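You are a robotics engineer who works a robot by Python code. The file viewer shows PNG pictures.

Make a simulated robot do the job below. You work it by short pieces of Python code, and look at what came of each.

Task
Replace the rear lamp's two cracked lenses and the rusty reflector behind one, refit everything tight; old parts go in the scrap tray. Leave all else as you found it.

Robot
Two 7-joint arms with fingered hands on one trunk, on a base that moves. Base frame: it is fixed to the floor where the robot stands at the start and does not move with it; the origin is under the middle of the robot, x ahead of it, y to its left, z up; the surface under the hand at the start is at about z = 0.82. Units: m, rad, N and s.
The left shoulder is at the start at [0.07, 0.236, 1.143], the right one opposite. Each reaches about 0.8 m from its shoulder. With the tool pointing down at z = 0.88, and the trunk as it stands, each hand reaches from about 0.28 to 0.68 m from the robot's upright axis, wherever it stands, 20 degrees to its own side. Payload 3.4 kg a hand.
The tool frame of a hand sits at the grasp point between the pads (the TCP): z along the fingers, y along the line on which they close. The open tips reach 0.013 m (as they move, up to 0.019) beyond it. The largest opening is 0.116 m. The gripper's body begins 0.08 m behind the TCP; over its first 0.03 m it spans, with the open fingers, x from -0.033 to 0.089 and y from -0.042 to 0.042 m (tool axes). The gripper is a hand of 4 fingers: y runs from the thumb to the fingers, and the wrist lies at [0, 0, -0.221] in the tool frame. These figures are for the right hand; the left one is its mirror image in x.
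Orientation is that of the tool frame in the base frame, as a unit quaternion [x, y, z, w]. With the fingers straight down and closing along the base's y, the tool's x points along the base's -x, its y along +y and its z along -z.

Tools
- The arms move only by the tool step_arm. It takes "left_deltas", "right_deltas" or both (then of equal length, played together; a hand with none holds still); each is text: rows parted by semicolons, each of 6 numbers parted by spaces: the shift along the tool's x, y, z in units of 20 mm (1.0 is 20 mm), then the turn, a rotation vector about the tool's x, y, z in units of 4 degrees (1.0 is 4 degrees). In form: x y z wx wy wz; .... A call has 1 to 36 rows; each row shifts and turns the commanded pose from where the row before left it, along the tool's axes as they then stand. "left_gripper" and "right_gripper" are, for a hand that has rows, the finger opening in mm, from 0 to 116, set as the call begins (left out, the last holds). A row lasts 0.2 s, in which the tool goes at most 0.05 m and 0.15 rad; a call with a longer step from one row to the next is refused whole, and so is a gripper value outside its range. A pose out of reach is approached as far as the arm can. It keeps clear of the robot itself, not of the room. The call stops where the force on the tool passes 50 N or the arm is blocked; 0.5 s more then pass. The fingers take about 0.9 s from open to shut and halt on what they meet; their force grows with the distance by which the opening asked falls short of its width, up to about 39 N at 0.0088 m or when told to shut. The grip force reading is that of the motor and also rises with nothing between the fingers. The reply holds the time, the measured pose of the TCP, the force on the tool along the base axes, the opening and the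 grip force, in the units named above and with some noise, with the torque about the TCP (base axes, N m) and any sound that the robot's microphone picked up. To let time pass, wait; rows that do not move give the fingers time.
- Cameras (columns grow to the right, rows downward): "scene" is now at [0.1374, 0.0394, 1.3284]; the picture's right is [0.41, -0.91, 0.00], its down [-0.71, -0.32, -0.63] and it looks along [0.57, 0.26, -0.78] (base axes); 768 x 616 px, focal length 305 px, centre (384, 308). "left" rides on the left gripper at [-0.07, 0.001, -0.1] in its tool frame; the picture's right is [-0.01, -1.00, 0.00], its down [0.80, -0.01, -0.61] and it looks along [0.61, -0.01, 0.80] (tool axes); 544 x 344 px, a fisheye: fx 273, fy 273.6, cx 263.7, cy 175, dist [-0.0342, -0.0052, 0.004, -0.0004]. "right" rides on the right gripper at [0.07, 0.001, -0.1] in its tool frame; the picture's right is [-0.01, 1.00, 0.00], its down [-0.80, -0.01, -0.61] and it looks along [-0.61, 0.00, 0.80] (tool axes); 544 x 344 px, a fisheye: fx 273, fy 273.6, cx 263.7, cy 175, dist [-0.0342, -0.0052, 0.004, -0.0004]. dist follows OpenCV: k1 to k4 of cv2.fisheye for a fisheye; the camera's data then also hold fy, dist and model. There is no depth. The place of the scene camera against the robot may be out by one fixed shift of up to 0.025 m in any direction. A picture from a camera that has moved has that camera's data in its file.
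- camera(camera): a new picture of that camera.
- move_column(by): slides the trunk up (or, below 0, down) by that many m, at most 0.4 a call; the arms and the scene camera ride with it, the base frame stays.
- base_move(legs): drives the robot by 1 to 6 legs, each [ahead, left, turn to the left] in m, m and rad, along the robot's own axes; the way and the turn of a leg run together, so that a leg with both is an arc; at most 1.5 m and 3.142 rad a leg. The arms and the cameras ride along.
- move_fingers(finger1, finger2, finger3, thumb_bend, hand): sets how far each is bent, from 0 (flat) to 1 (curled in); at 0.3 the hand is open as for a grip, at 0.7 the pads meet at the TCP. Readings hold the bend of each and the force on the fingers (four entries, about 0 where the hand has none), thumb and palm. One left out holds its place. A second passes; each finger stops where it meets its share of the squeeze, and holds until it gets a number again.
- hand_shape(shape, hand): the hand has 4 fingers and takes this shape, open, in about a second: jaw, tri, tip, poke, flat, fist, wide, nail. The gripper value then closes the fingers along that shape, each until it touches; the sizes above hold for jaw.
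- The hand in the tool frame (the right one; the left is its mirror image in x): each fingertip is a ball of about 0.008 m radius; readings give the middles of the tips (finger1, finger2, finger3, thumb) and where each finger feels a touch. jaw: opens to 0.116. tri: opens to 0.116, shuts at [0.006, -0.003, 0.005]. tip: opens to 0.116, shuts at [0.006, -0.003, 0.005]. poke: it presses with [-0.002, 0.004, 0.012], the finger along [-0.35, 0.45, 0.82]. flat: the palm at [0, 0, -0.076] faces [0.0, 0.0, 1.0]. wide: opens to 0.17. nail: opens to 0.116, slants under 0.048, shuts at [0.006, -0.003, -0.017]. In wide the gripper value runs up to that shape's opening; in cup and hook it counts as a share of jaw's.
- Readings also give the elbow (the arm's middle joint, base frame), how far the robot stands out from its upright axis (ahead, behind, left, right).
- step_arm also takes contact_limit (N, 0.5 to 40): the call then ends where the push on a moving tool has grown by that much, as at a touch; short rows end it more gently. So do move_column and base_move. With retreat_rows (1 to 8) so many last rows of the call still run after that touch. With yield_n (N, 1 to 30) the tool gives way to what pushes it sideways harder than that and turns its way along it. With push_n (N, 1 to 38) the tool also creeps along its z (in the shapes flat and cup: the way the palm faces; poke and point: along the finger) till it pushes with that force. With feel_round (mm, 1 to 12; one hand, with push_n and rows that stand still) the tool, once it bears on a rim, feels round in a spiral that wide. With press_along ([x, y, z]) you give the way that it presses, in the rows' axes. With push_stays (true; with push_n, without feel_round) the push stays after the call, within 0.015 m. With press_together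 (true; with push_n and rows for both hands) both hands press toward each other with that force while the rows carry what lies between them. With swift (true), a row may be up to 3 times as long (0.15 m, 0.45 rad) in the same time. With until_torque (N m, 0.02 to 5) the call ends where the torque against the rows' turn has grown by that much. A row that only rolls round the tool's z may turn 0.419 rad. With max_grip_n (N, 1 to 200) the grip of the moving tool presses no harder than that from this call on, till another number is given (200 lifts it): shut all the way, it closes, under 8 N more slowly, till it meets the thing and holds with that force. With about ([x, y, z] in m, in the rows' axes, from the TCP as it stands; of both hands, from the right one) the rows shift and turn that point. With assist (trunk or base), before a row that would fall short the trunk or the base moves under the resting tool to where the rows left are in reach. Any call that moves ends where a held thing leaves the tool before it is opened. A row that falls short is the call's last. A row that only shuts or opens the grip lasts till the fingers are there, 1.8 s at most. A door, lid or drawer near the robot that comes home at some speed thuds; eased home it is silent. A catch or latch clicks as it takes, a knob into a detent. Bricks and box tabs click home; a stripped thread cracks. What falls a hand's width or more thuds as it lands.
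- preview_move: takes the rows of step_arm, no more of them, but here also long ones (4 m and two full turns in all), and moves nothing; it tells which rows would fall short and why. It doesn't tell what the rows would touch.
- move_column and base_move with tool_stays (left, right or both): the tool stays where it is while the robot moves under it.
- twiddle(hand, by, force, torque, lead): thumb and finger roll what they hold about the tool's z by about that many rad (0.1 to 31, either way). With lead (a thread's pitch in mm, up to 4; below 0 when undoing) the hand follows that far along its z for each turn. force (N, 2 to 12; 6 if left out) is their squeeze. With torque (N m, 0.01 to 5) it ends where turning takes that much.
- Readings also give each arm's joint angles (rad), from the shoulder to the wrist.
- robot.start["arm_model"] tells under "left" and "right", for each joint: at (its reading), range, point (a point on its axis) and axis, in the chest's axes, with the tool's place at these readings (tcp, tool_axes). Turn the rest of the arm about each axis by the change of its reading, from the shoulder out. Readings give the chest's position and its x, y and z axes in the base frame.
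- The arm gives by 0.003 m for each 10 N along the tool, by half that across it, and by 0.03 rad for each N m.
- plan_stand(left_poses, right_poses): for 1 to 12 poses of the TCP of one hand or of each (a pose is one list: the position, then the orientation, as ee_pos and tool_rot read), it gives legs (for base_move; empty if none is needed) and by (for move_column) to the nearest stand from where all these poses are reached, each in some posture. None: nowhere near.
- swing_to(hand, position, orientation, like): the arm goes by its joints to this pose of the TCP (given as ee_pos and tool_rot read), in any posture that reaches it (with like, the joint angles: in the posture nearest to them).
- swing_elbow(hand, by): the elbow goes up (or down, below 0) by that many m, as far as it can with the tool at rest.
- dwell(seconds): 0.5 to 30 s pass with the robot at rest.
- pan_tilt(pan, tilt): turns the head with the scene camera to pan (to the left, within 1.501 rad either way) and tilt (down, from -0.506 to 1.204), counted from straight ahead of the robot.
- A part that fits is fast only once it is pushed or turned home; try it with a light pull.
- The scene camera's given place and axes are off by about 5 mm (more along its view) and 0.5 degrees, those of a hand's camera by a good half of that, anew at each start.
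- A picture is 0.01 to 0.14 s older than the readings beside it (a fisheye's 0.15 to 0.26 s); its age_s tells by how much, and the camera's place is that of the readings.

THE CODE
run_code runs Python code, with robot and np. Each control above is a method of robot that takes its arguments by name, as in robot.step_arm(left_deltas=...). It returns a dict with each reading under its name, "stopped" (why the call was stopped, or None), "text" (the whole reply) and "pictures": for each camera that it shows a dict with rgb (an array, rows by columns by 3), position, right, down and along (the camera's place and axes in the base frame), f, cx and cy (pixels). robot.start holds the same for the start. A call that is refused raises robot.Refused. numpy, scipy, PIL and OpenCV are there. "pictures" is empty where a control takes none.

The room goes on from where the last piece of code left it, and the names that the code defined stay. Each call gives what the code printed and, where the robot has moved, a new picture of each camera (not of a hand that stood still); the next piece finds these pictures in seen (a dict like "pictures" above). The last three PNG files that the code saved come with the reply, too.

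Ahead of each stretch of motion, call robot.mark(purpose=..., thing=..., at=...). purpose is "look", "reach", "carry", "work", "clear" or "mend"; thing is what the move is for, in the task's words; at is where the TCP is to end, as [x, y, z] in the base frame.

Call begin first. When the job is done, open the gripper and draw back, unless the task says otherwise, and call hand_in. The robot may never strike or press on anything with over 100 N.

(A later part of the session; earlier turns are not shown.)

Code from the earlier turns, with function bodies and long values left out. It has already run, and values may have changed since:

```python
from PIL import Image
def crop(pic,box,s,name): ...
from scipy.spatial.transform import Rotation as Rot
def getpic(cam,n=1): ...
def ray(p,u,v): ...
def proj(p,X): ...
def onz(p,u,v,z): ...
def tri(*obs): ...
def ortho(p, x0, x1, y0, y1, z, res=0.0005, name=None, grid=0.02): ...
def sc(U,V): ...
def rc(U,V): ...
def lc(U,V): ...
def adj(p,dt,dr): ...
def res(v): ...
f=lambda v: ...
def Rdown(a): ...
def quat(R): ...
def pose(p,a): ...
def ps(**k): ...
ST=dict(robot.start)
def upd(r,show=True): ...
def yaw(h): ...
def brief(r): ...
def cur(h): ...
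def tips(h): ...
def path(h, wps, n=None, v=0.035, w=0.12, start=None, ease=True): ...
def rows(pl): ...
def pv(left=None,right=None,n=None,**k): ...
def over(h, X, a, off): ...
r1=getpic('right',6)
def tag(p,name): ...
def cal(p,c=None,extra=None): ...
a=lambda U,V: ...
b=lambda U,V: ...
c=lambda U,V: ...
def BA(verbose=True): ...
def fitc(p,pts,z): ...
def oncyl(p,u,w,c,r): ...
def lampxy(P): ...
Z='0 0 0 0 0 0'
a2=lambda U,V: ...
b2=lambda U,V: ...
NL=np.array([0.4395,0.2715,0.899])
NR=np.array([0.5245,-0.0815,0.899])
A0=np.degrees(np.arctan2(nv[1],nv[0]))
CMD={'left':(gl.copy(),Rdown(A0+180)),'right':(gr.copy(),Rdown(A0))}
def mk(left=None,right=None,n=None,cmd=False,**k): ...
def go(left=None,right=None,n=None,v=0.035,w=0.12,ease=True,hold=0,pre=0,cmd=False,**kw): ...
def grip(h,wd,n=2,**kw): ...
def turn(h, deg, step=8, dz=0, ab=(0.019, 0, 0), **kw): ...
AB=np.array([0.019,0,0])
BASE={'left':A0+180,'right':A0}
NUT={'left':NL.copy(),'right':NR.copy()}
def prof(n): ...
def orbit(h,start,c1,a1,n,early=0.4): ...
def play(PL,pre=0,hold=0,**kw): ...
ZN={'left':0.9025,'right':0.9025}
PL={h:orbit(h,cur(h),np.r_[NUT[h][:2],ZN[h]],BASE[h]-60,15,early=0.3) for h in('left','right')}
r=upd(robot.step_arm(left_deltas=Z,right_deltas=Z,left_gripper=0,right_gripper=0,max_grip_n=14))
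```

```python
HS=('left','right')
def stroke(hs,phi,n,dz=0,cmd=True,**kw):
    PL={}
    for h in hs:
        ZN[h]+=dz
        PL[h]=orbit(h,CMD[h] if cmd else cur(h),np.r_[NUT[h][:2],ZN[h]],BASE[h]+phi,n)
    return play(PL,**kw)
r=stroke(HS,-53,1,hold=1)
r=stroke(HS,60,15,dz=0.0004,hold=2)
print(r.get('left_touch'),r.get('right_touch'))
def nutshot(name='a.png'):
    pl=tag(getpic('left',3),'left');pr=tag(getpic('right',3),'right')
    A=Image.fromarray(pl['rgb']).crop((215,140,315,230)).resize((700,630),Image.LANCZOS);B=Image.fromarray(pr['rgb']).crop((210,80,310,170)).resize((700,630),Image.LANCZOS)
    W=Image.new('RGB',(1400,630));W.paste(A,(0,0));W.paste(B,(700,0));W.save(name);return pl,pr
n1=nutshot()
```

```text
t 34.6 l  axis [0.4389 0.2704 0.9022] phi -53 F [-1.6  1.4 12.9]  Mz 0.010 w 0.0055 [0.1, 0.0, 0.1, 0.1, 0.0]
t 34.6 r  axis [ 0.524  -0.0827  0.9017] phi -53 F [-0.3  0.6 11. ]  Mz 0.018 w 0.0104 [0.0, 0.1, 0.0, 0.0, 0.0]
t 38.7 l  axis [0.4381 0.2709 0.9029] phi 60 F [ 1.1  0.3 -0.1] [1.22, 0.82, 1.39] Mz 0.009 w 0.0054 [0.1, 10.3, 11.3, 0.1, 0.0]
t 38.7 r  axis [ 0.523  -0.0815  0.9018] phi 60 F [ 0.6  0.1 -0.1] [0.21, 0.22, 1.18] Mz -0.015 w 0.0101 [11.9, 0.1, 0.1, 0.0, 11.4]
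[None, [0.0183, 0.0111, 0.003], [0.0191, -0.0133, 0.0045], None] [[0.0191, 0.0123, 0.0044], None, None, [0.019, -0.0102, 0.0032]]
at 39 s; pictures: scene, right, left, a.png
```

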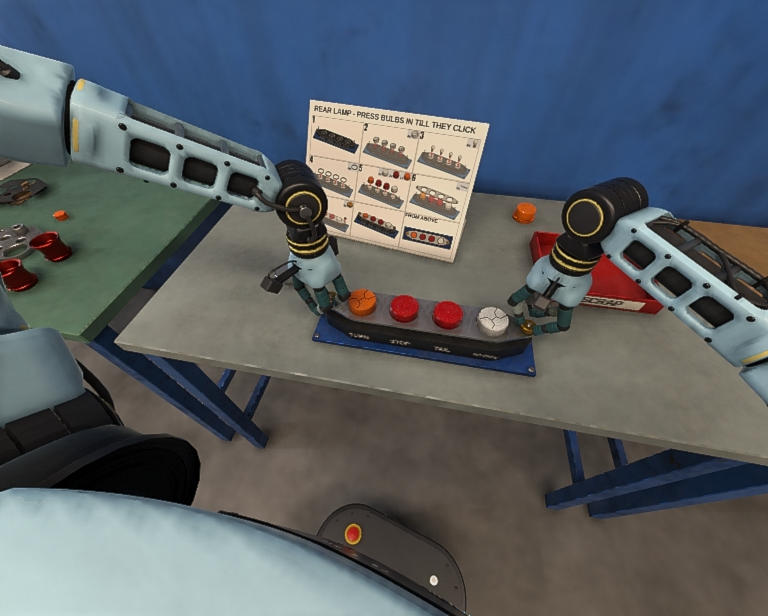

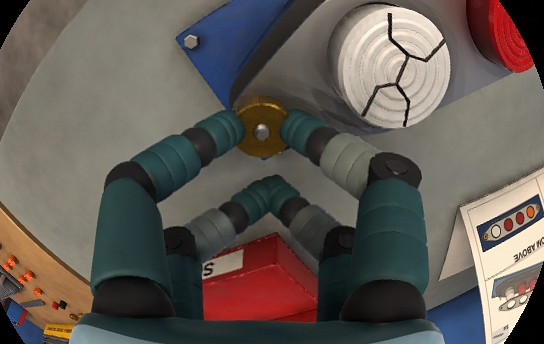

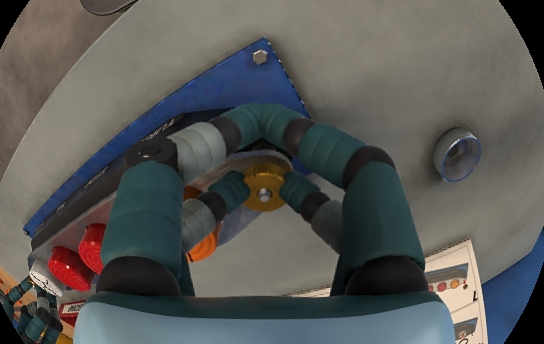

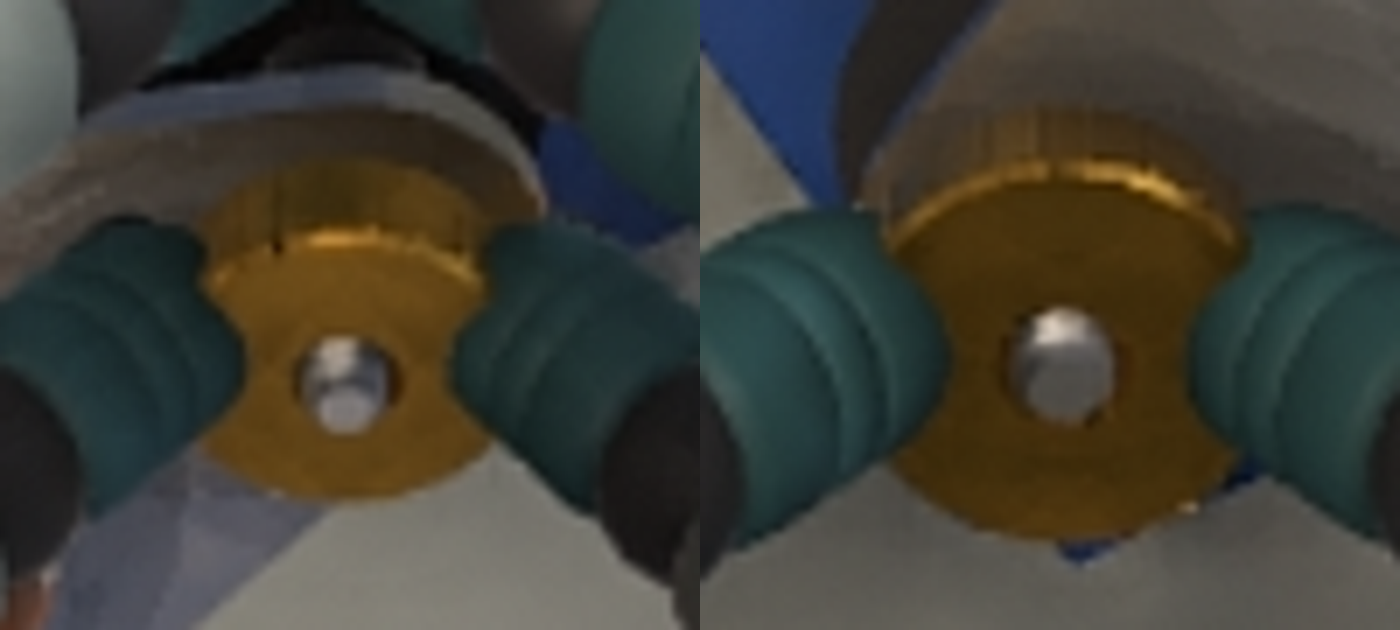

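```python
def G(hs,wd): return {h+'_gripper':wd for h in hs}
def pinch(hs,wd=14,f=14):
    r=upd(robot.step_arm(**{h+'_deltas':Z for h in hs},**G(hs,wd),max_grip_n=f),False)
    print('t',r['t'],'pinch',[(h[0],r[h+'_finger forces'][:5],r[h+'_width'],r[h+'_gripper_force'],r[h+'_contact_force']) for h in hs]);return r
ZN['left']+=0.0003;ZN['right']+=0.0005
r=stroke(HS,-60,16,pre=1,**G(HS,32))
r=pinch(HS)
print(r['left_fingertips'],r['right_fingertips'])
```

```text
t 43.3 l  axis [0.4482 0.2779 0.9014] phi -58 F [19.8 16.   0.7]  Mz 0.706 w 0.032 [0.0, 0.0, 0.2, 0.0, 0.1]
t 43.3 r  axis [ 0.5267 -0.0796  0.9025] phi -60 F [-0.5 -0.2  5.8]  Mz -0.004 w 0.031 [0.1, 0.0, 0.1, 0.0, 3.2]
t 45.1 pinch [('l', [0.0, 0.3, 1.3, 0.1, 0.0], 0.014, 0.0, [-0.9, 1.3, 1.3]), ('r', [7.2, 0.0, 0.1, 0.0, 6.8], 0.0134, 4.9, [0.4, 0.4, 0.3])]
[[-0.0196, 0.015, 0.0049], [0.0186, 0.0158, 0.0044], [0.0192, -0.0165, 0.005], [-0.0191, -0.0146, 0.0054]] [[0.0189, 0.0146, 0.0044], [-0.0186, 0.0063, 0.0003], [-0.0189, -0.0047, 0.0013], [0.0189, -0.0139, 0.0039]]
at 45 s; pictures: scene, right, left
```

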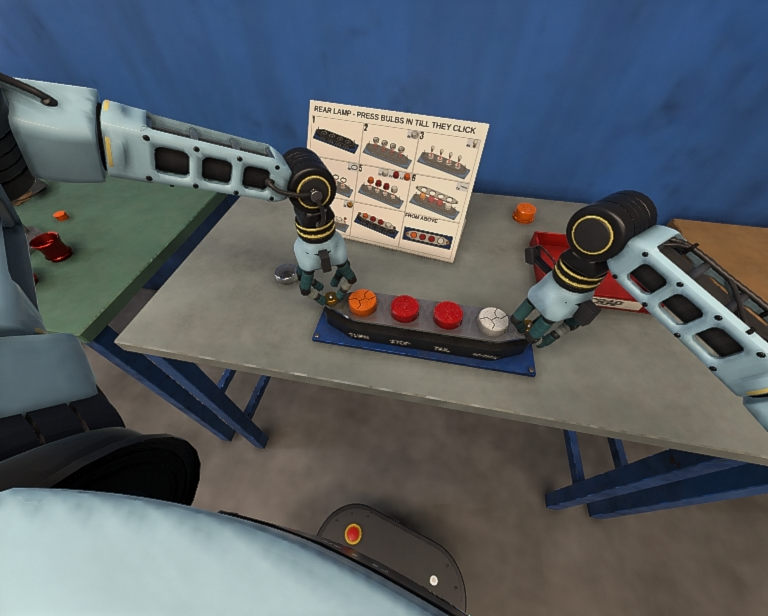

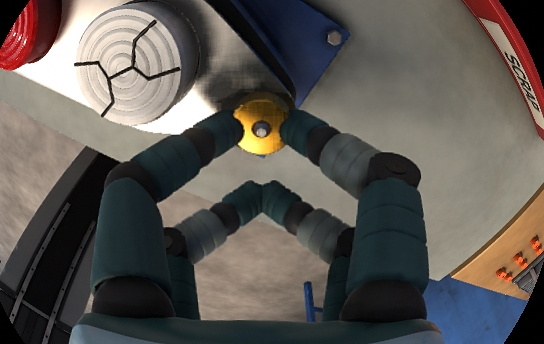

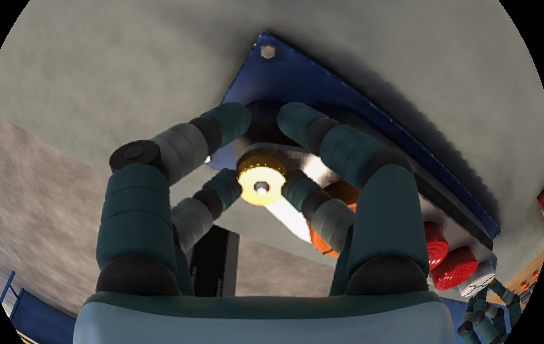

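```python
r=pinch(HS,0,12)
r=stroke(HS,60,16,dz=0.0006,hold=1)
def back(hs,phi,n=16,lift=0.004,wd=32,dz=0):
    PL={}
    for h in hs:
        ZN[h]+=dz
        o=orbit(h,CMD[h],np.r_[NUT[h][:2],ZN[h]],BASE[h]+phi,n)
        up=np.minimum(1,np.minimum(np.arange(n+1),n-np.arange(n+1))/1.5)*lift
        PL[h]=[(p+[0,0,u],R) for (p,R),u in zip(o,up)]
    return play(PL,pre=1,**G(hs,wd))
n2=nutshot()
```

```text
t 46.4 pinch [('l', [0.0, 0.1, 0.1, 0.0, 0.1], 0.0013, 12.4, [1.1, 1.3, 4.3]), ('r', [0.0, 0.0, 0.0, 0.1, 0.0], 0.0122, 12.0, [-0.1, -0.6, 3.5])]
t 50.6 l  axis [0.4378 0.2711 0.9028] phi 60 F [4.2 1.4 4.7]  Mz -0.058 w 0.0022 [0.0, 11.2, 18.2, 0.1, 0.0]
t 50.6 r  axis [ 0.5244 -0.0821  0.9023] phi 60 F [0.5 0.5 2.2]  Mz 0.032 w 0.0116 [12.5, 0.0, 0.0, 0.1, 11.5]
at 51 s; pictures: scene, right, left, a.png
```

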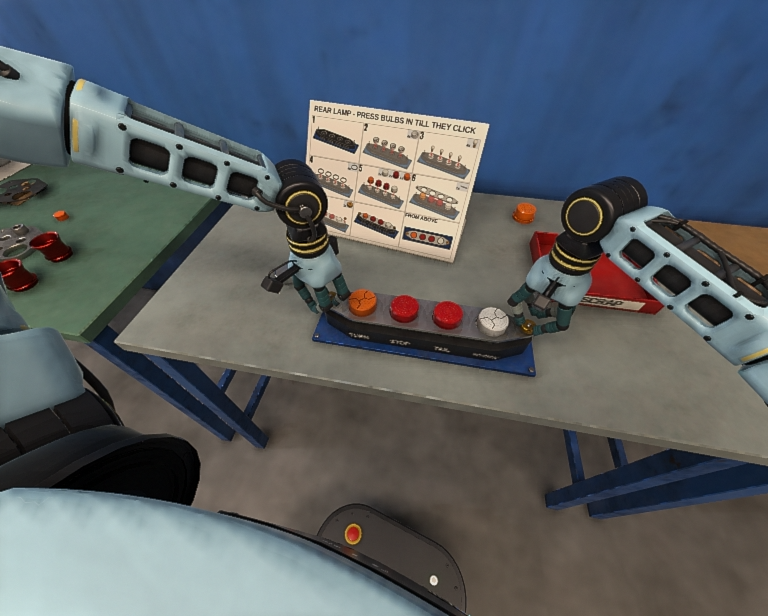

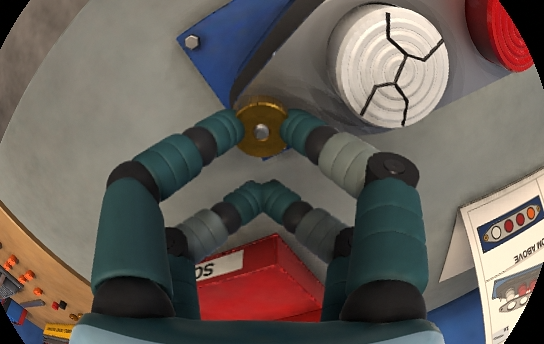

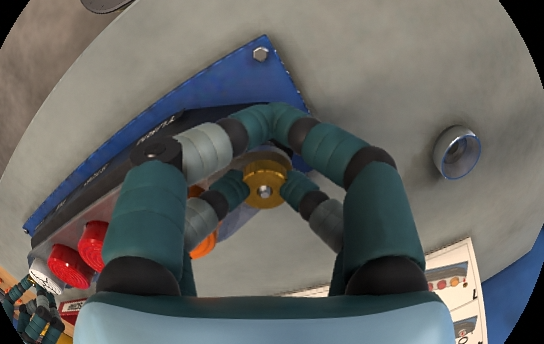

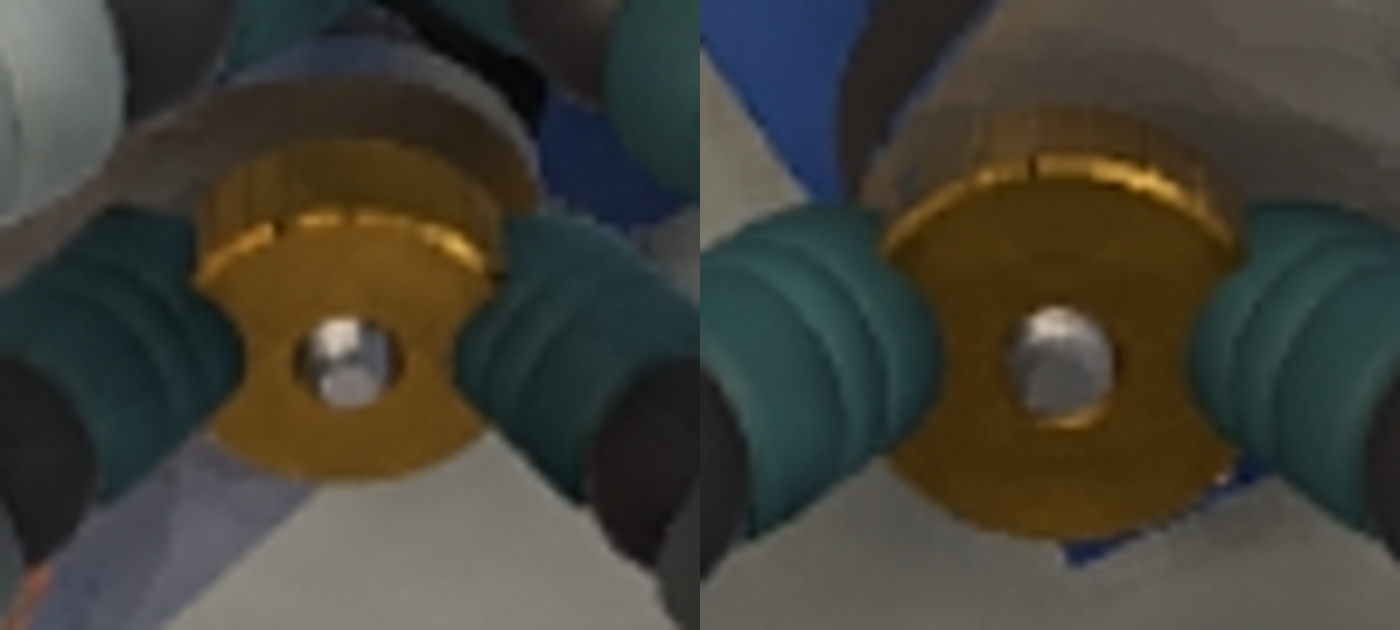

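```python
def undo(hs,dz=0.0007,pull=0.002,f=12):
    r=pinch(hs,0,f);PL={}
    for h in hs:
        ZN[h]+=dz
        o=orbit(h,CMD[h],np.r_[NUT[h][:2],ZN[h]],BASE[h]+60,16)
        o[-1]=(o[-1][0]+[0,0,pull],o[-1][1]);PL[h]=o
    return play(PL,hold=2)
r=back(HS,-60,dz=0.0004)
r=undo(HS,0.0005)
n3=nutshot()
```

```text
t 56.0 l  axis [0.4384 0.2703 0.9019] phi -60 F [0.6 0.2 2.6]  Mz 0.035 w 0.0321 [0.0, 0.0, 2.7, 0.0, 0.0]
t 56.0 r  axis [ 0.5249 -0.0816  0.9021] phi -60 F [-0.3 -0.7  0.9]  Mz 0.016 w 0.0326 [0.0, 0.1, 0.0, 0.1, 0.8]
t 58.4 pinch [('l', [0.0, 7.9, 10.0, 0.0, 0.1], 0.0038, 12.3, [2.0, -1.0, -0.2]), ('r', [9.1, 0.0, 0.0, 0.0, 7.4], 0.0119, 11.8, [0.8, -1.3, -0.6])]
t 62.2 l  axis [0.4396 0.272  0.9016] phi 60 F [ 2.4  2.3 -2.5] [2.35, 2.41, -1.19] Mz -0.035 w 0.0036 [0.1, 7.7, 11.0, 0.1, 0.0]
t 62.2 r  axis [ 0.5243 -0.0818  0.9046] phi 60 F [-1.1  0.6 -2.7] [-0.42, 0.15, -1.67] Mz -0.035 w 0.0096 [9.1, 0.0, 0.0, 0.0, 9.3]
at 62 s; pictures: scene, a.png
```

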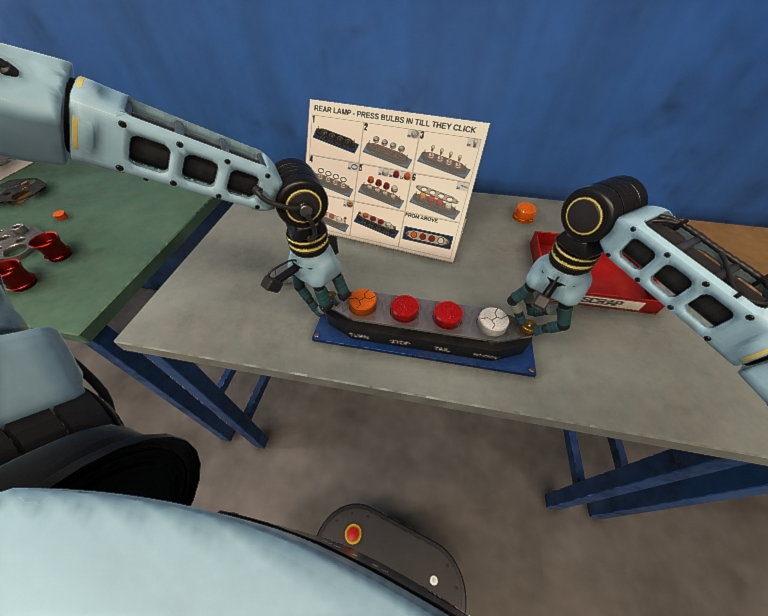

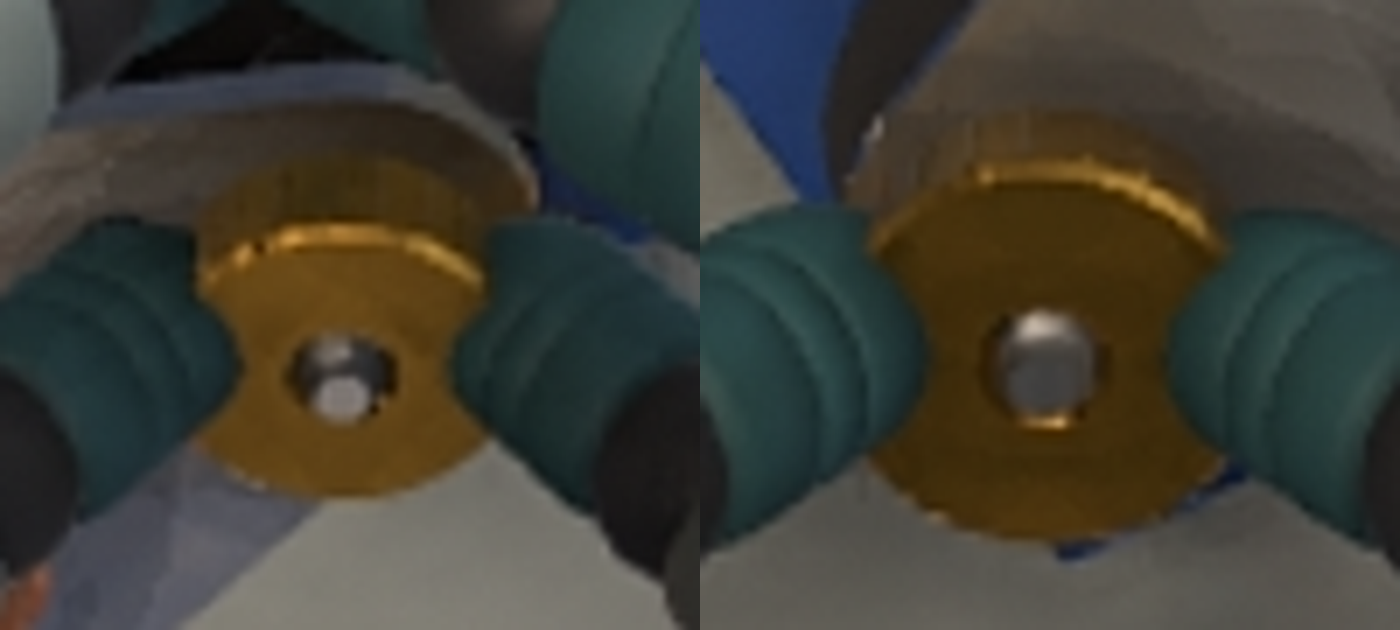

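```python
def toolpt(p,pose,u,w,x):
    q=cal(p);d=ray(q,u,w);P,R=pose;o=R.T@(q['position']-P);d=R.T@d;return o+d*(x-o[0])/d[0]
pose1=(np.array([0.5283,-0.0882,0.9363]),Rot.from_quat([0.619,0.786,0.0,-0.001]).as_matrix())
for uv in[(193,128),(170,148),(148,160),(108,182),(330,128),(352,146),(378,162),(418,176)]:print(uv,toolpt(r1,pose1,*uv,0.019))
crop(r1,(70,90,300,260),5,'a.png')
print(r['text'])
```

```text
(193, 128) [ 0.019  -0.029   0.0075]
(170, 148) [ 0.019  -0.0349 -0.0088]
(148, 160) [ 0.019  -0.0416 -0.0169]
(108, 182) [ 0.019  -0.0535 -0.0302]
(330, 128) [0.019  0.0305 0.0068]
(352, 146) [ 0.019   0.0365 -0.0079]
(378, 162) [ 0.019   0.044  -0.0187]
(418, 176) [ 0.019   0.0579 -0.0272]
t: 62.2
left_ee_pos: [0.4214, 0.2773, 0.9016]
left_tool_rot: [0.99, -0.141, -0.001, -0.001]
left_contact_force: [2.4, 2.3, -2.5]
left_mean force: [2.35, 2.41, -1.19]
left_moment: [0.01, 0.0, 0.02]
left_width: 0.0036
left_gripper_force: 11.7
left_shape: tip
left_bend: [0.71, 0.67, 0.65, 0.74]
left_finger forces: [0.1, 7.7, 11.0, 0.1, 0.0, 0.0]
left_fingertips: [[-0.0194, 0.007, 0.0053], [0.0196, 0.0133, 0.003], [0.0194, -0.0146, 0.0042], [-0.0189, -0.0002, 0.0009]]
left_touch: [-, [0.0185, 0.0115, 0.0029], [0.0178, -0.0131, 0.0037], -]
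left_joint angles: [-0.644, 2.316, 0.382, 2.044, -1.169, 0.993, 2.023]
left_elbow: [0.2083, 0.4301, 1.2841]
right_ee_pos: [0.5425, -0.0872, 0.9045]
right_tool_rot: [0.143, 0.99, -0.003, -0.002]
right_contact_force: [-1.1, 0.6, -2.7]
right_mean force: [-0.42, 0.15, -1.67]
right_moment: [-0.02, -0.02, -0.04]
right_width: 0.0096
right_gripper_force: 12.1
right_shape: tip
right_bend: [0.67, 0.69, 0.75, 0.64]
right_finger forces: [9.1, 0.0, 0.0, 0.0, 9.3, 0.0]
right_fingertips: [[0.0186, 0.0147, 0.0033], [-0.019, 0.0086, 0.0059], [-0.0188, 0.0035, 0.0019], [0.0187, -0.0155, 0.0033]]
right_touch: [[0.0194, 0.0124, 0.0029], -, -, [0.0183, -0.0137, 0.0042]]
right_joint angles: [1.374, 0.36, -1.33, 1.299, 1.346, -1.688, -0.38]
right_elbow: [0.3321, -0.3066, 1.0965]
left joints allow a turn about the tool's z of: [5.061, -1.047]
right joints allow a turn about the tool's z of: [3.491, -2.618]
trunk travel left (down, up): [-0.65, 0.29]
robot x, y, heading: [0.0026, -0.0005, 0.001]
stands out: [0.593, 0.263, 0.508, 0.378]
chest position: [0.0021, 0.0016, 1.1439]
chest axes: [[1.0, 0.0, -0.0022], [0.0, 1.0, -0.0009], [0.0022, 0.0009, 1.0]]
head pan, tilt: [0.424, 0.89]
at 62 s; pictures: a.png
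```

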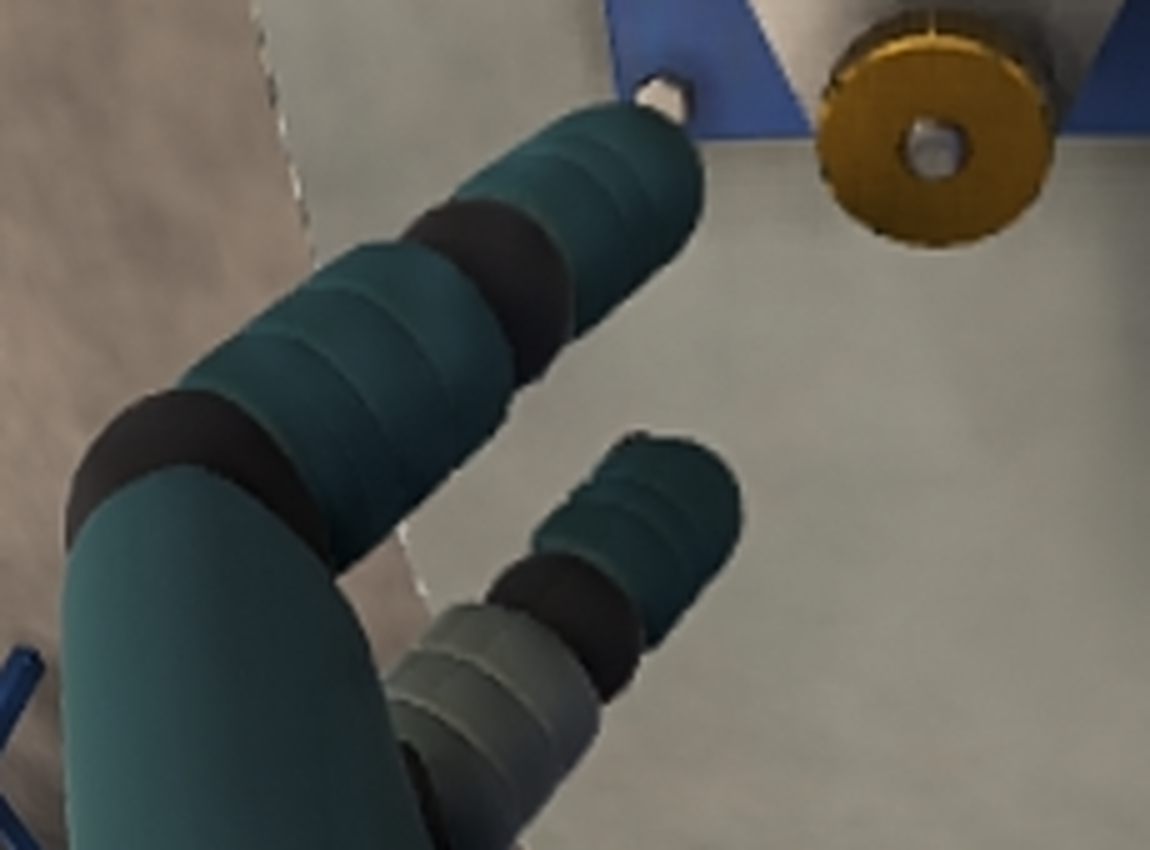

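```python
PH=105
def back(hs,phi,n=19,lift=0.004,wd=30,dz=0):
    PL={}
    for h in hs:
        ZN[h]+=dz
        p,R=cur(h);a0=BASE[h]+(yaw(h)-BASE[h]+180)%360-180
        o=orbit2(h,(p,R),np.r_[NUT[h][:2],ZN[h]],a0,BASE[h]+phi,n)
        up=np.minimum(1,np.minimum(np.arange(n+1),n-np.arange(n+1))/1.5)*lift
        PL[h]=[(p+[0,0,u],R) for (p,R),u in zip(o,up)]
    return play(PL,pre=1,swift=True,**G(hs,wd))
def orbit2(h,start,c1,a0,a1,n,early=0.3):
    p,R=start;c0=p+R@AB
    E=Rot.from_matrix(R@Rdown(a0).T).as_rotvec();out=[]
    for u in prof(n):
        k=min(1,u/early);Q=Rot.from_rotvec(E*(1-k)).as_matrix()@Rdown(a0+(a1-a0)*u)
        c=c0+(np.array(c1)-c0)*np.array([k,k,u]);out.append((c-Q@AB,Q))
    return out
def phi_of(h): return (yaw(h)-BASE[h]+180)%360-180
def undo(hs,dz=0.0007,pull=0.003,f=10,to=None):
    to=PH if to is None else to
    r=pinch(hs,0,f);PL={}
    n=int(np.ceil(abs(to-phi_of(hs[0]))/8.3))+1
    for h in hs:
        ZN[h]+=dz
        o=orbit2(h,cur(h),np.r_[NUT[h][:2],ZN[h]],BASE[h]+phi_of(h),BASE[h]+to,n)
        o[-1]=(o[-1][0]+[0,0,pull],o[-1][1]);PL[h]=o
    return play(PL,hold=2)
ZN={'left':0.9045,'right':0.9042}
r=back(HS,-PH,n=15)
print(r.get('left_touch'),r.get('right_touch'))
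```

```text
t 67.1 l  axis [0.4392 0.2699 0.9069] phi -105 F [-0.5 -0.1 -0.1]  Mz 0.038 w 0.0301 [0.0, 0.1, 0.0, 0.0, 0.1]
t 67.1 r  axis [ 0.5236 -0.0818  0.9039] phi -105 F [-0.1  0.2 -0.3]  Mz -0.014 w 0.0296 [0.1, 0.1, 0.1, 0.1, 0.0]
None None
at 67 s; pictures: scene, right, left
```

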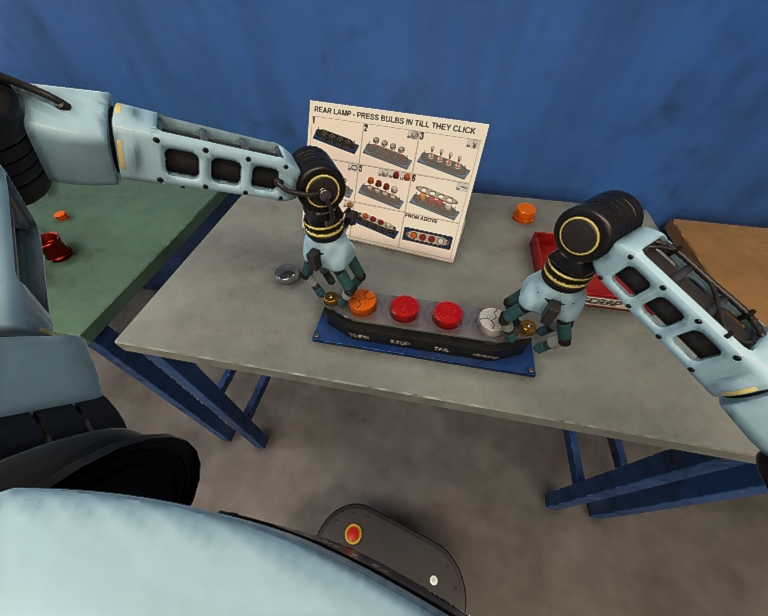

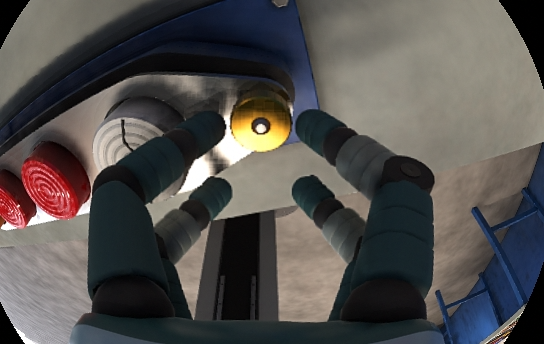

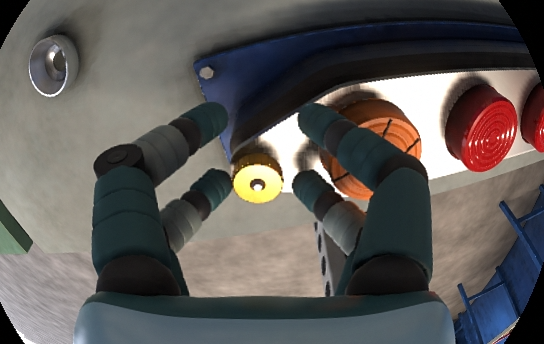

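```python
def pinch(hs,wd=0,f=10,fix=True):
    a={};big=False
    for h in hs:
        p,R=cur(h);e=np.r_[NUT[h][:2],ZN[h]]-(p+R@AB)
        big|=np.linalg.norm(e)>0.0012
        a[h+'_deltas']=rows([(p,R),(p+e,R)])+('; '+Z)*7
    if not(big and fix): a={k:Z for k in a}
    r=upd(robot.step_arm(**a,**G(hs,wd),max_grip_n=f),False)
    print('t',r['t'],'pinch',[(h[0],r[h+'_finger forces'][:5],r[h+'_width'],r[h+'_gripper_force'],r[h+'_ee_pos'][2]) for h in hs]);return r
r=undo(HS,0.0008)
n4=nutshot()
```

```text
t 69.2 pinch [('l', [0.0, 9.0, 8.9, 0.0, 0.0], 0.0059, 10.1, 0.9027), ('r', [8.3, 0.0, 0.0, 0.1, 8.0], 0.0147, 10.2, 0.9035)]
t 75.7 l  axis [0.4399 0.2721 0.9068] phi 105 F [ 1.   2.1 -8.2] [0.99, 2.06, -8.09] Mz 0.014 w 0.0053 [0.0, 7.4, 8.9, 0.0, 0.1]
t 75.7 r  axis [ 0.5271 -0.0812  0.9124] phi 105 F [3.9 0.9 5.7] [2.81, 0.5, -1.71] Mz 0.029 w 0.0114 [5.1, 0.1, 0.1, 0.1, 5.3]
at 76 s; pictures: scene, right, left, a.png
```

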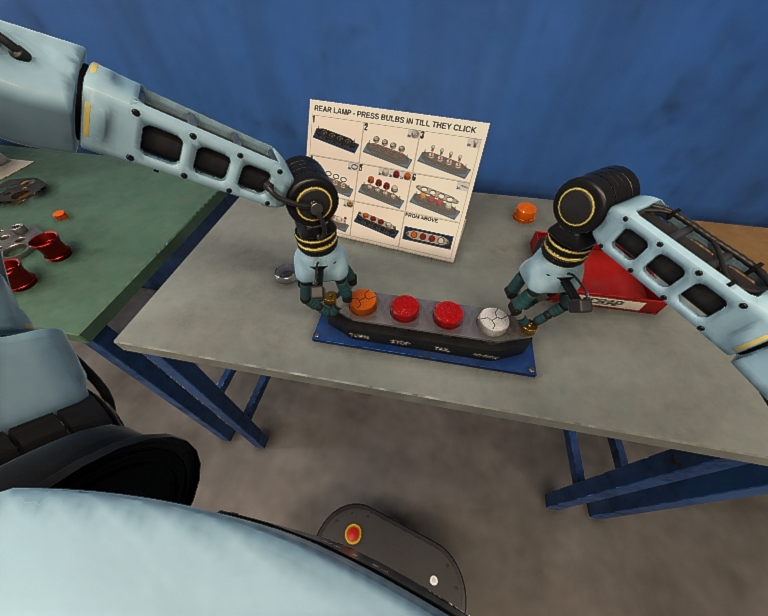

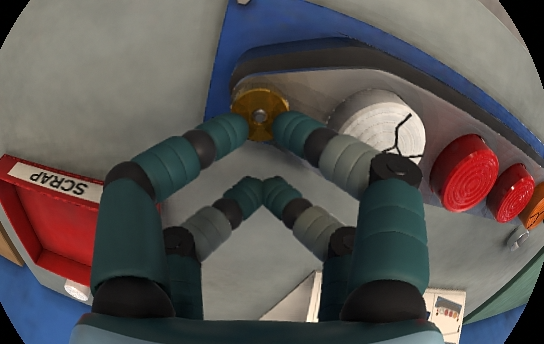

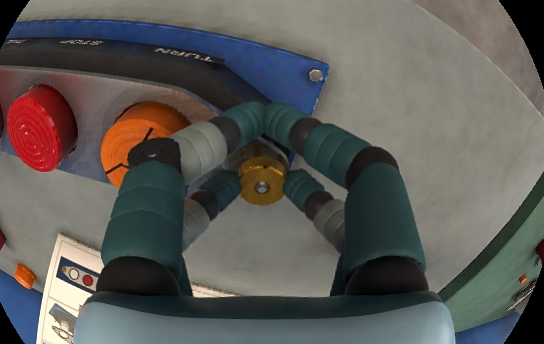

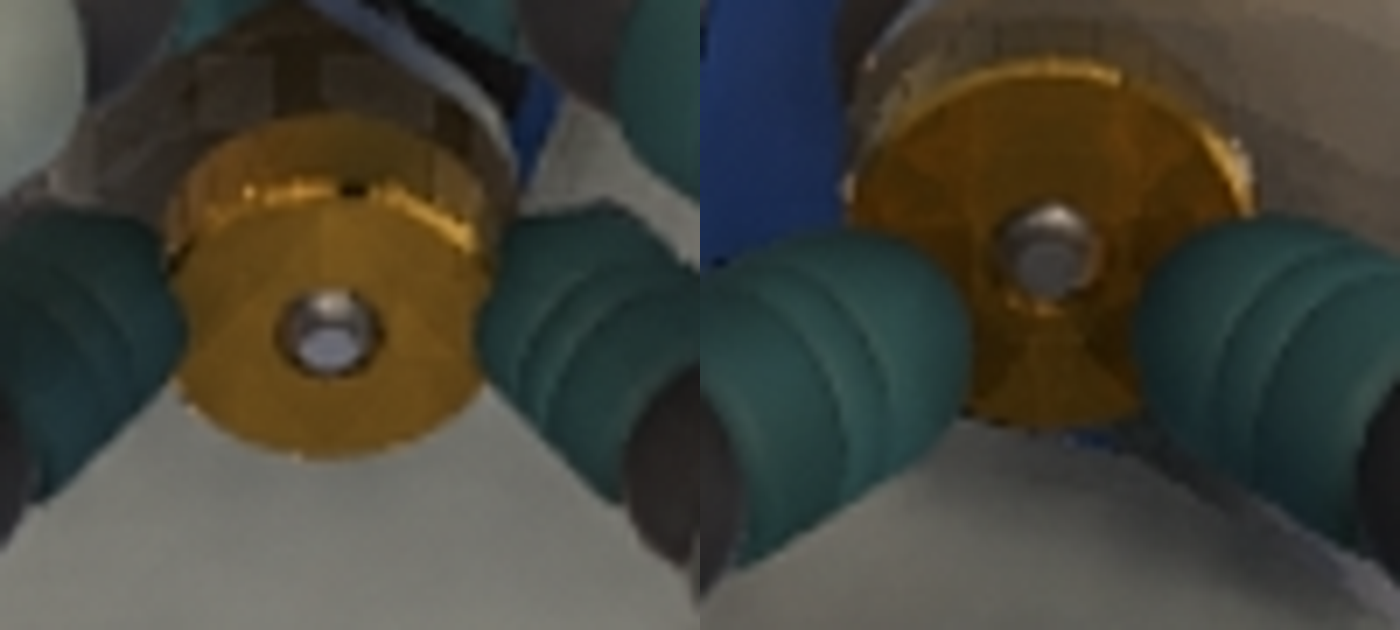

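```python
def cphi(h):
    R=CMD[h][1];return (np.degrees(np.arctan2(R[1,1],R[0,1]))-BASE[h]+180)%360-180
def back(hs,phi,n=17,lift=0.003,wd=30,dz=0):
    PL={}
    for h in hs:
        ZN[h]+=dz
        o=orbit2(h,CMD[h],np.r_[NUT[h][:2],ZN[h]],BASE[h]+cphi(h),BASE[h]+phi,n)
        up=np.minimum(1,np.minimum(np.arange(n+1),n-np.arange(n+1))/1.5)*lift
        PL[h]=[(p+[0,0,u],R) for (p,R),u in zip(o,up)]
    r=play(PL,pre=1,swift=True,**G(hs,wd))
    for h in hs:
        if np.linalg.norm(r[h+'_contact_force'])<2.5: CMD[h]=cur(h)
    return r
def pinch(hs,wd=0,f=10,fix=True):
    a={};big=False;E={}
    for h in hs:
        p,R=CMD[h];E[h]=e=np.r_[NUT[h][:2],ZN[h]]-(p+R@AB)
        big|=np.linalg.norm(e)>0.0012
        a[h+'_deltas']=rows([(p,R),(p+e,R)])+('; '+Z)*7
    if not(big and fix): a={k:Z for k in a}
    else:
        for h in hs: CMD[h]=(CMD[h][0]+E[h],CMD[h][1])
    r=upd(robot.step_arm(**a,**G(hs,wd),max_grip_n=f),False)
    print('t',r['t'],'pinch',[(h[0],r[h+'_finger forces'][:5],r[h+'_width'],r[h+'_gripper_force'],r[h+'_ee_pos'][2]) for h in hs]);return r
def undo(hs,dz=0.0008,pull=0.002,f=10,to=None):
    to=PH if to is None else to
    r=pinch(hs,0,f);PL={}
    n=int(np.ceil(abs(to-cphi(hs[0]))/8.3))+1
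    for h in hs:
        ZN[h]+=dz
        o=orbit2(h,CMD[h],np.r_[NUT[h][:2],ZN[h]],BASE[h]+cphi(h),BASE[h]+to,n)
        o[-1]=(o[-1][0]+[0,0,pull],o[-1][1]);PL[h]=o
    return play(PL,hold=2)
ZN={'left':0.9036,'right':0.9034}
r=back(HS,-PH)
```

```text
t 81.2 l  axis [0.4384 0.2726 0.9051] phi -105 F [ 0.1 -0.3 -0.7]  Mz 0.004 w 0.0296 [0.0, 0.1, 0.1, 0.0, 0.0]
t 81.2 r  axis [ 0.5268 -0.0804  0.9059] phi -105 F [-0.2  0.4  0.9]  Mz -0.017 w 0.0298 [0.1, 0.0, 0.0, 0.0, 0.0]
at 81 s; pictures: scene, right, left
```

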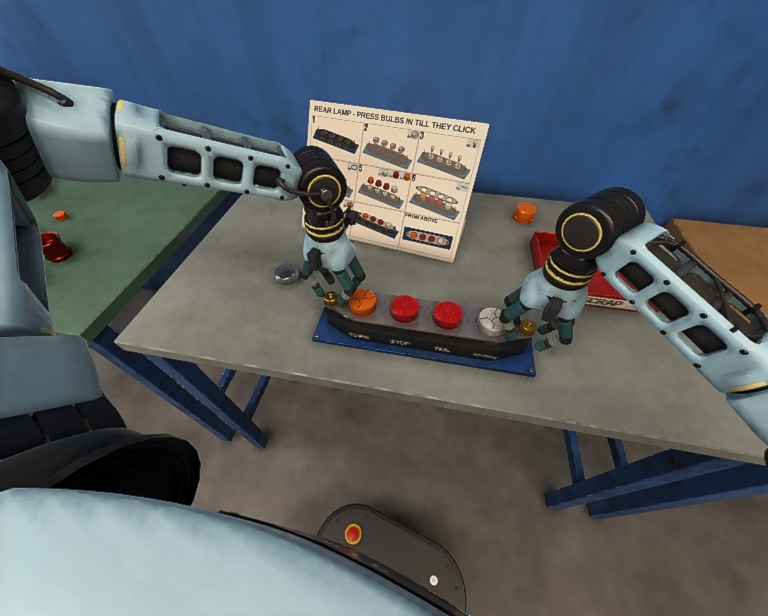

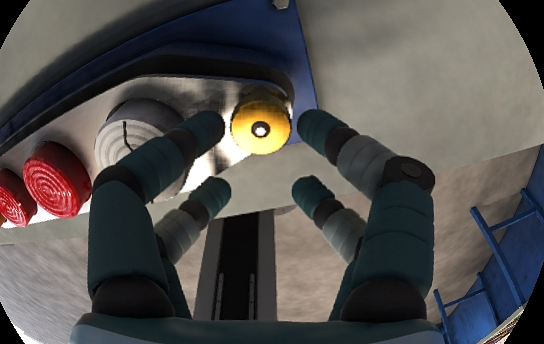

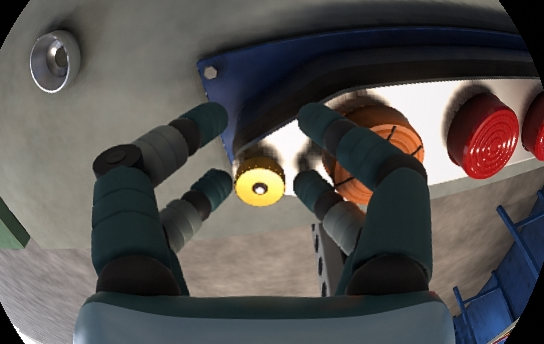

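```python
r=undo(HS,0.0008)
print(r.get('left_touch'),r.get('right_touch'))
n5=nutshot()
```

```text
t 83.1 pinch [('l', [0.0, 9.0, 8.7, 0.1, 0.0], 0.0034, 10.2, 0.9042), ('r', [8.9, 0.0, 0.1, 0.1, 9.1], 0.0136, 9.9, 0.9022)]
t 89.1 l  axis [0.4403 0.2729 0.9045] phi 105 F [ 0.5  5.1 -1.8] [-0.2, 5.24, -0.65] Mz -0.030 w 0.0038 [0.0, 7.3, 11.0, 0.0, 0.0]
t 89.1 r  axis [ 0.525  -0.0816  0.9043] phi 105 F [ 4.7  1.8 -3.2] [4.86, 1.81, -2.32] Mz -0.013 w 0.0118 [8.6, 0.0, 0.1, 0.1, 9.5]
[None, [0.018, 0.0113, 0.004], [0.0193, -0.0134, 0.0052], None] [[0.0177, 0.0117, 0.0039], None, None, [0.018, -0.0134, 0.0045]]
at 89 s; pictures: scene, right, left, a.png
```

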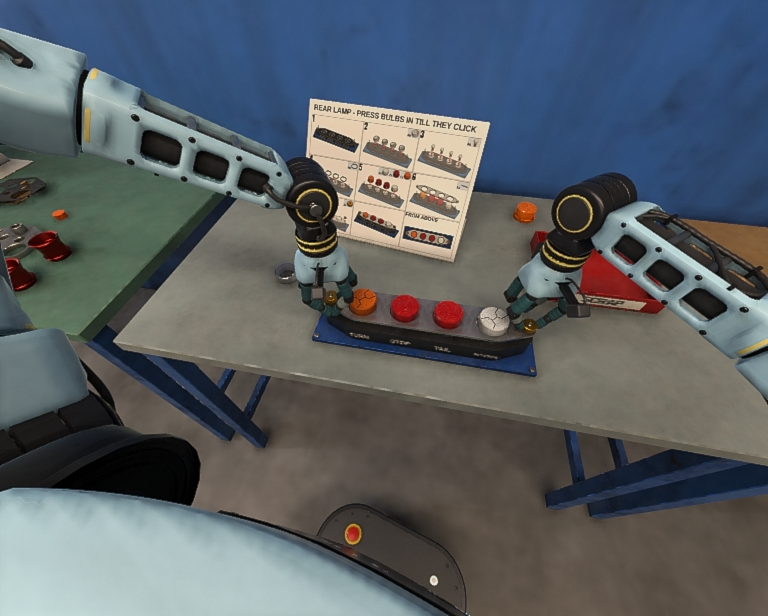

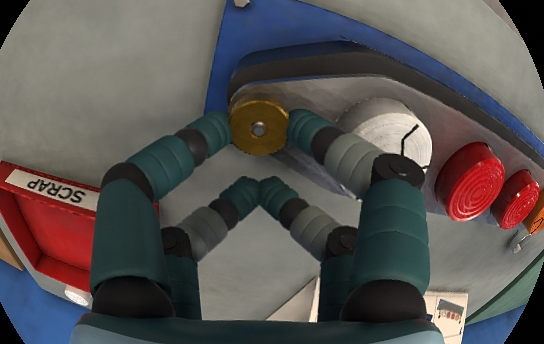

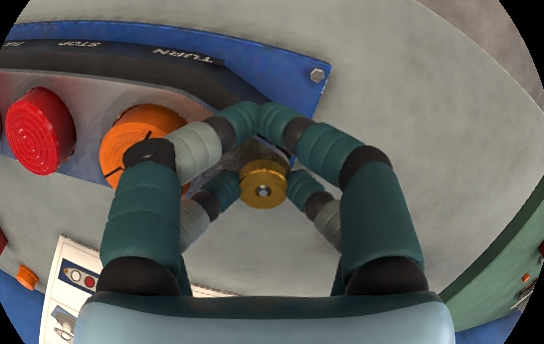

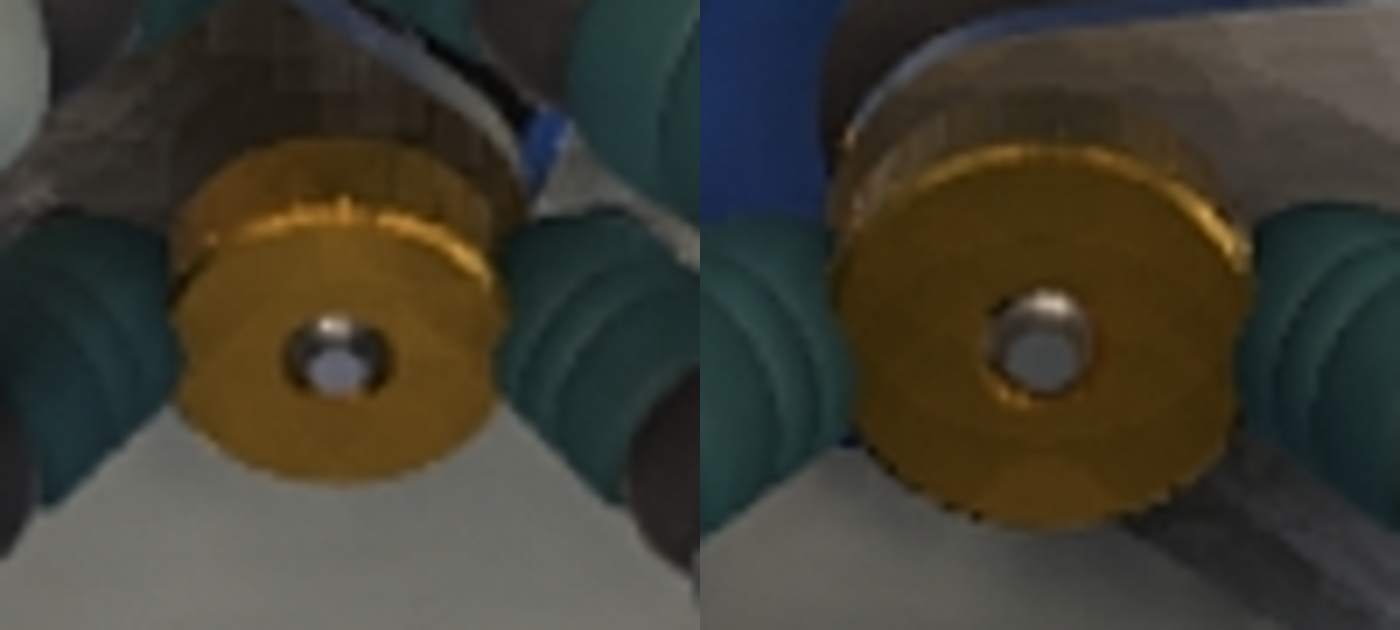

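```python
PL={}
for h in HS:
    F=np.array(ST[h+'_mean force']);p,R=CMD[h];d=np.r_[F[:2]*0.00025,0]
    PL[h]=[(p,R),(p+d+[0,0,0.001],R),(p+d+[0,0,0.0025],R),(p+d+[0,0,0.004],R)]
r=play(PL,hold=2)
n6=nutshot()
```

```text
t 90.1 l  axis [0.4404 0.2729 0.9055] phi 105 F [ 0.7  2.6 -7.9] [0.87, 2.66, -8.16] Mz -0.027 w 0.0033 [0.0, 6.9, 8.5, 0.0, 0.0]
t 90.1 r  axis [ 0.527  -0.0809  0.9071] phi 105 F [ 1.3  2.4 -9.3] [1.25, 2.14, -8.95] Mz 0.018 w 0.0124 [8.7, 0.0, 0.0, 0.1, 7.5]
at 90 s; pictures: scene, a.png
```

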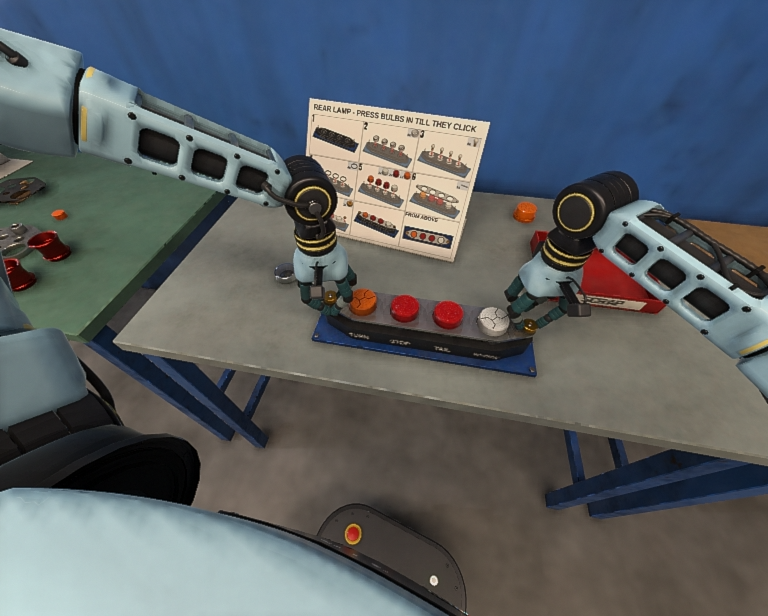

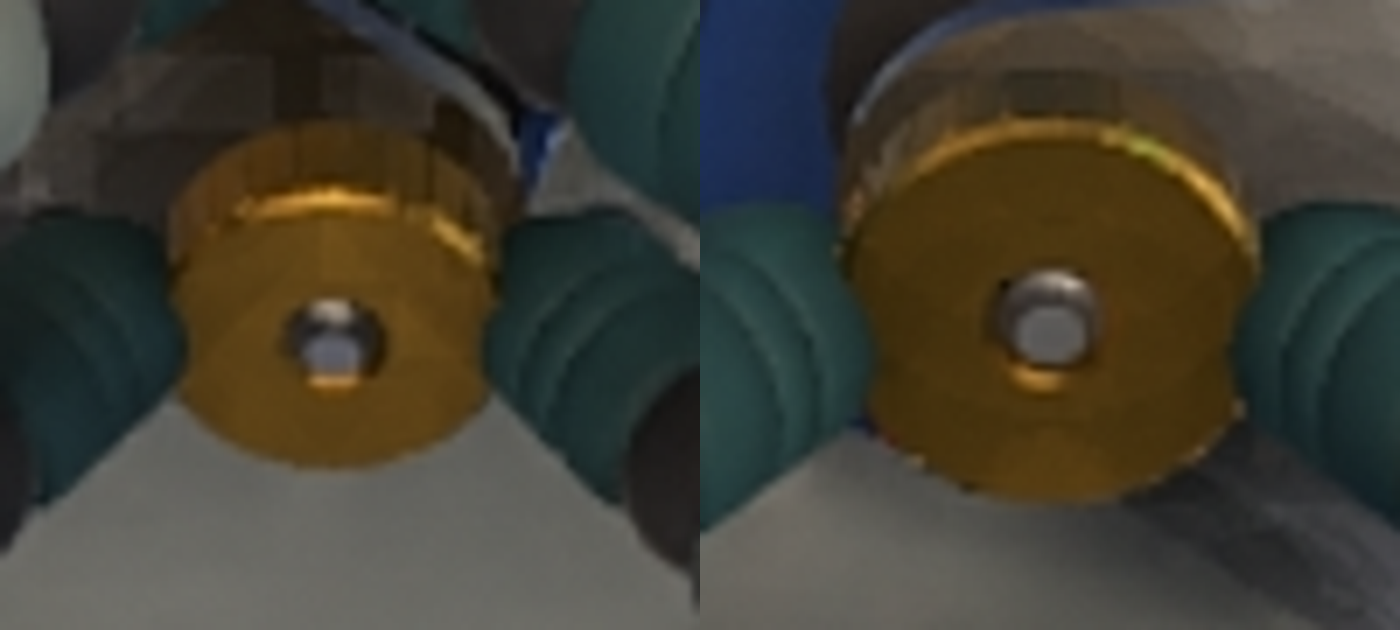

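```python
ZN={'left':0.9042,'right':0.9040}
def free(r,h): return r[h+'_mean force'][2]>-1.2
r=back(HS,-PH)
r=undo(HS,0.0006,pull=0.0035)
n7=nutshot()
```

```text
t 96.2 l  axis [0.4402 0.2698 0.9037] phi -105 F [ 0.1 -1.1  0.2]  Mz 0.009 w 0.0299 [0.0, 0.1, 0.1, 0.1, 0.1]
t 96.2 r  axis [ 0.5236 -0.0825  0.9019] phi -105 F [-0.6 -0.8 -0.2]  Mz 0.025 w 0.03 [0.0, 0.0, 0.0, 0.1, 0.0]
t 98.2 pinch [('l', [0.0, 7.5, 7.5, 0.1, 0.0], 0.0028, 9.6, 0.9026), ('r', [9.0, 0.0, 0.1, 0.0, 8.2], 0.0139, 10.2, 0.9052)]
t 104.1 l  axis [0.4397 0.2729 0.9048] phi 105 F [ 3.6  0.5 -5.4] [3.72, 1.52, -5.1] Mz 0.024 w 0.0026 [0.1, 7.4, 7.7, 0.1, 0.1]
t 104.1 r  axis [ 0.525  -0.0816  0.9058] phi 105 F [-1.6  1.4 -6.2] [-0.91, 1.17, -5.27] Mz -0.012 w 0.0137 [8.7, 0.0, 0.0, 0.1, 7.4]
at 104 s; pictures: scene, a.png
```

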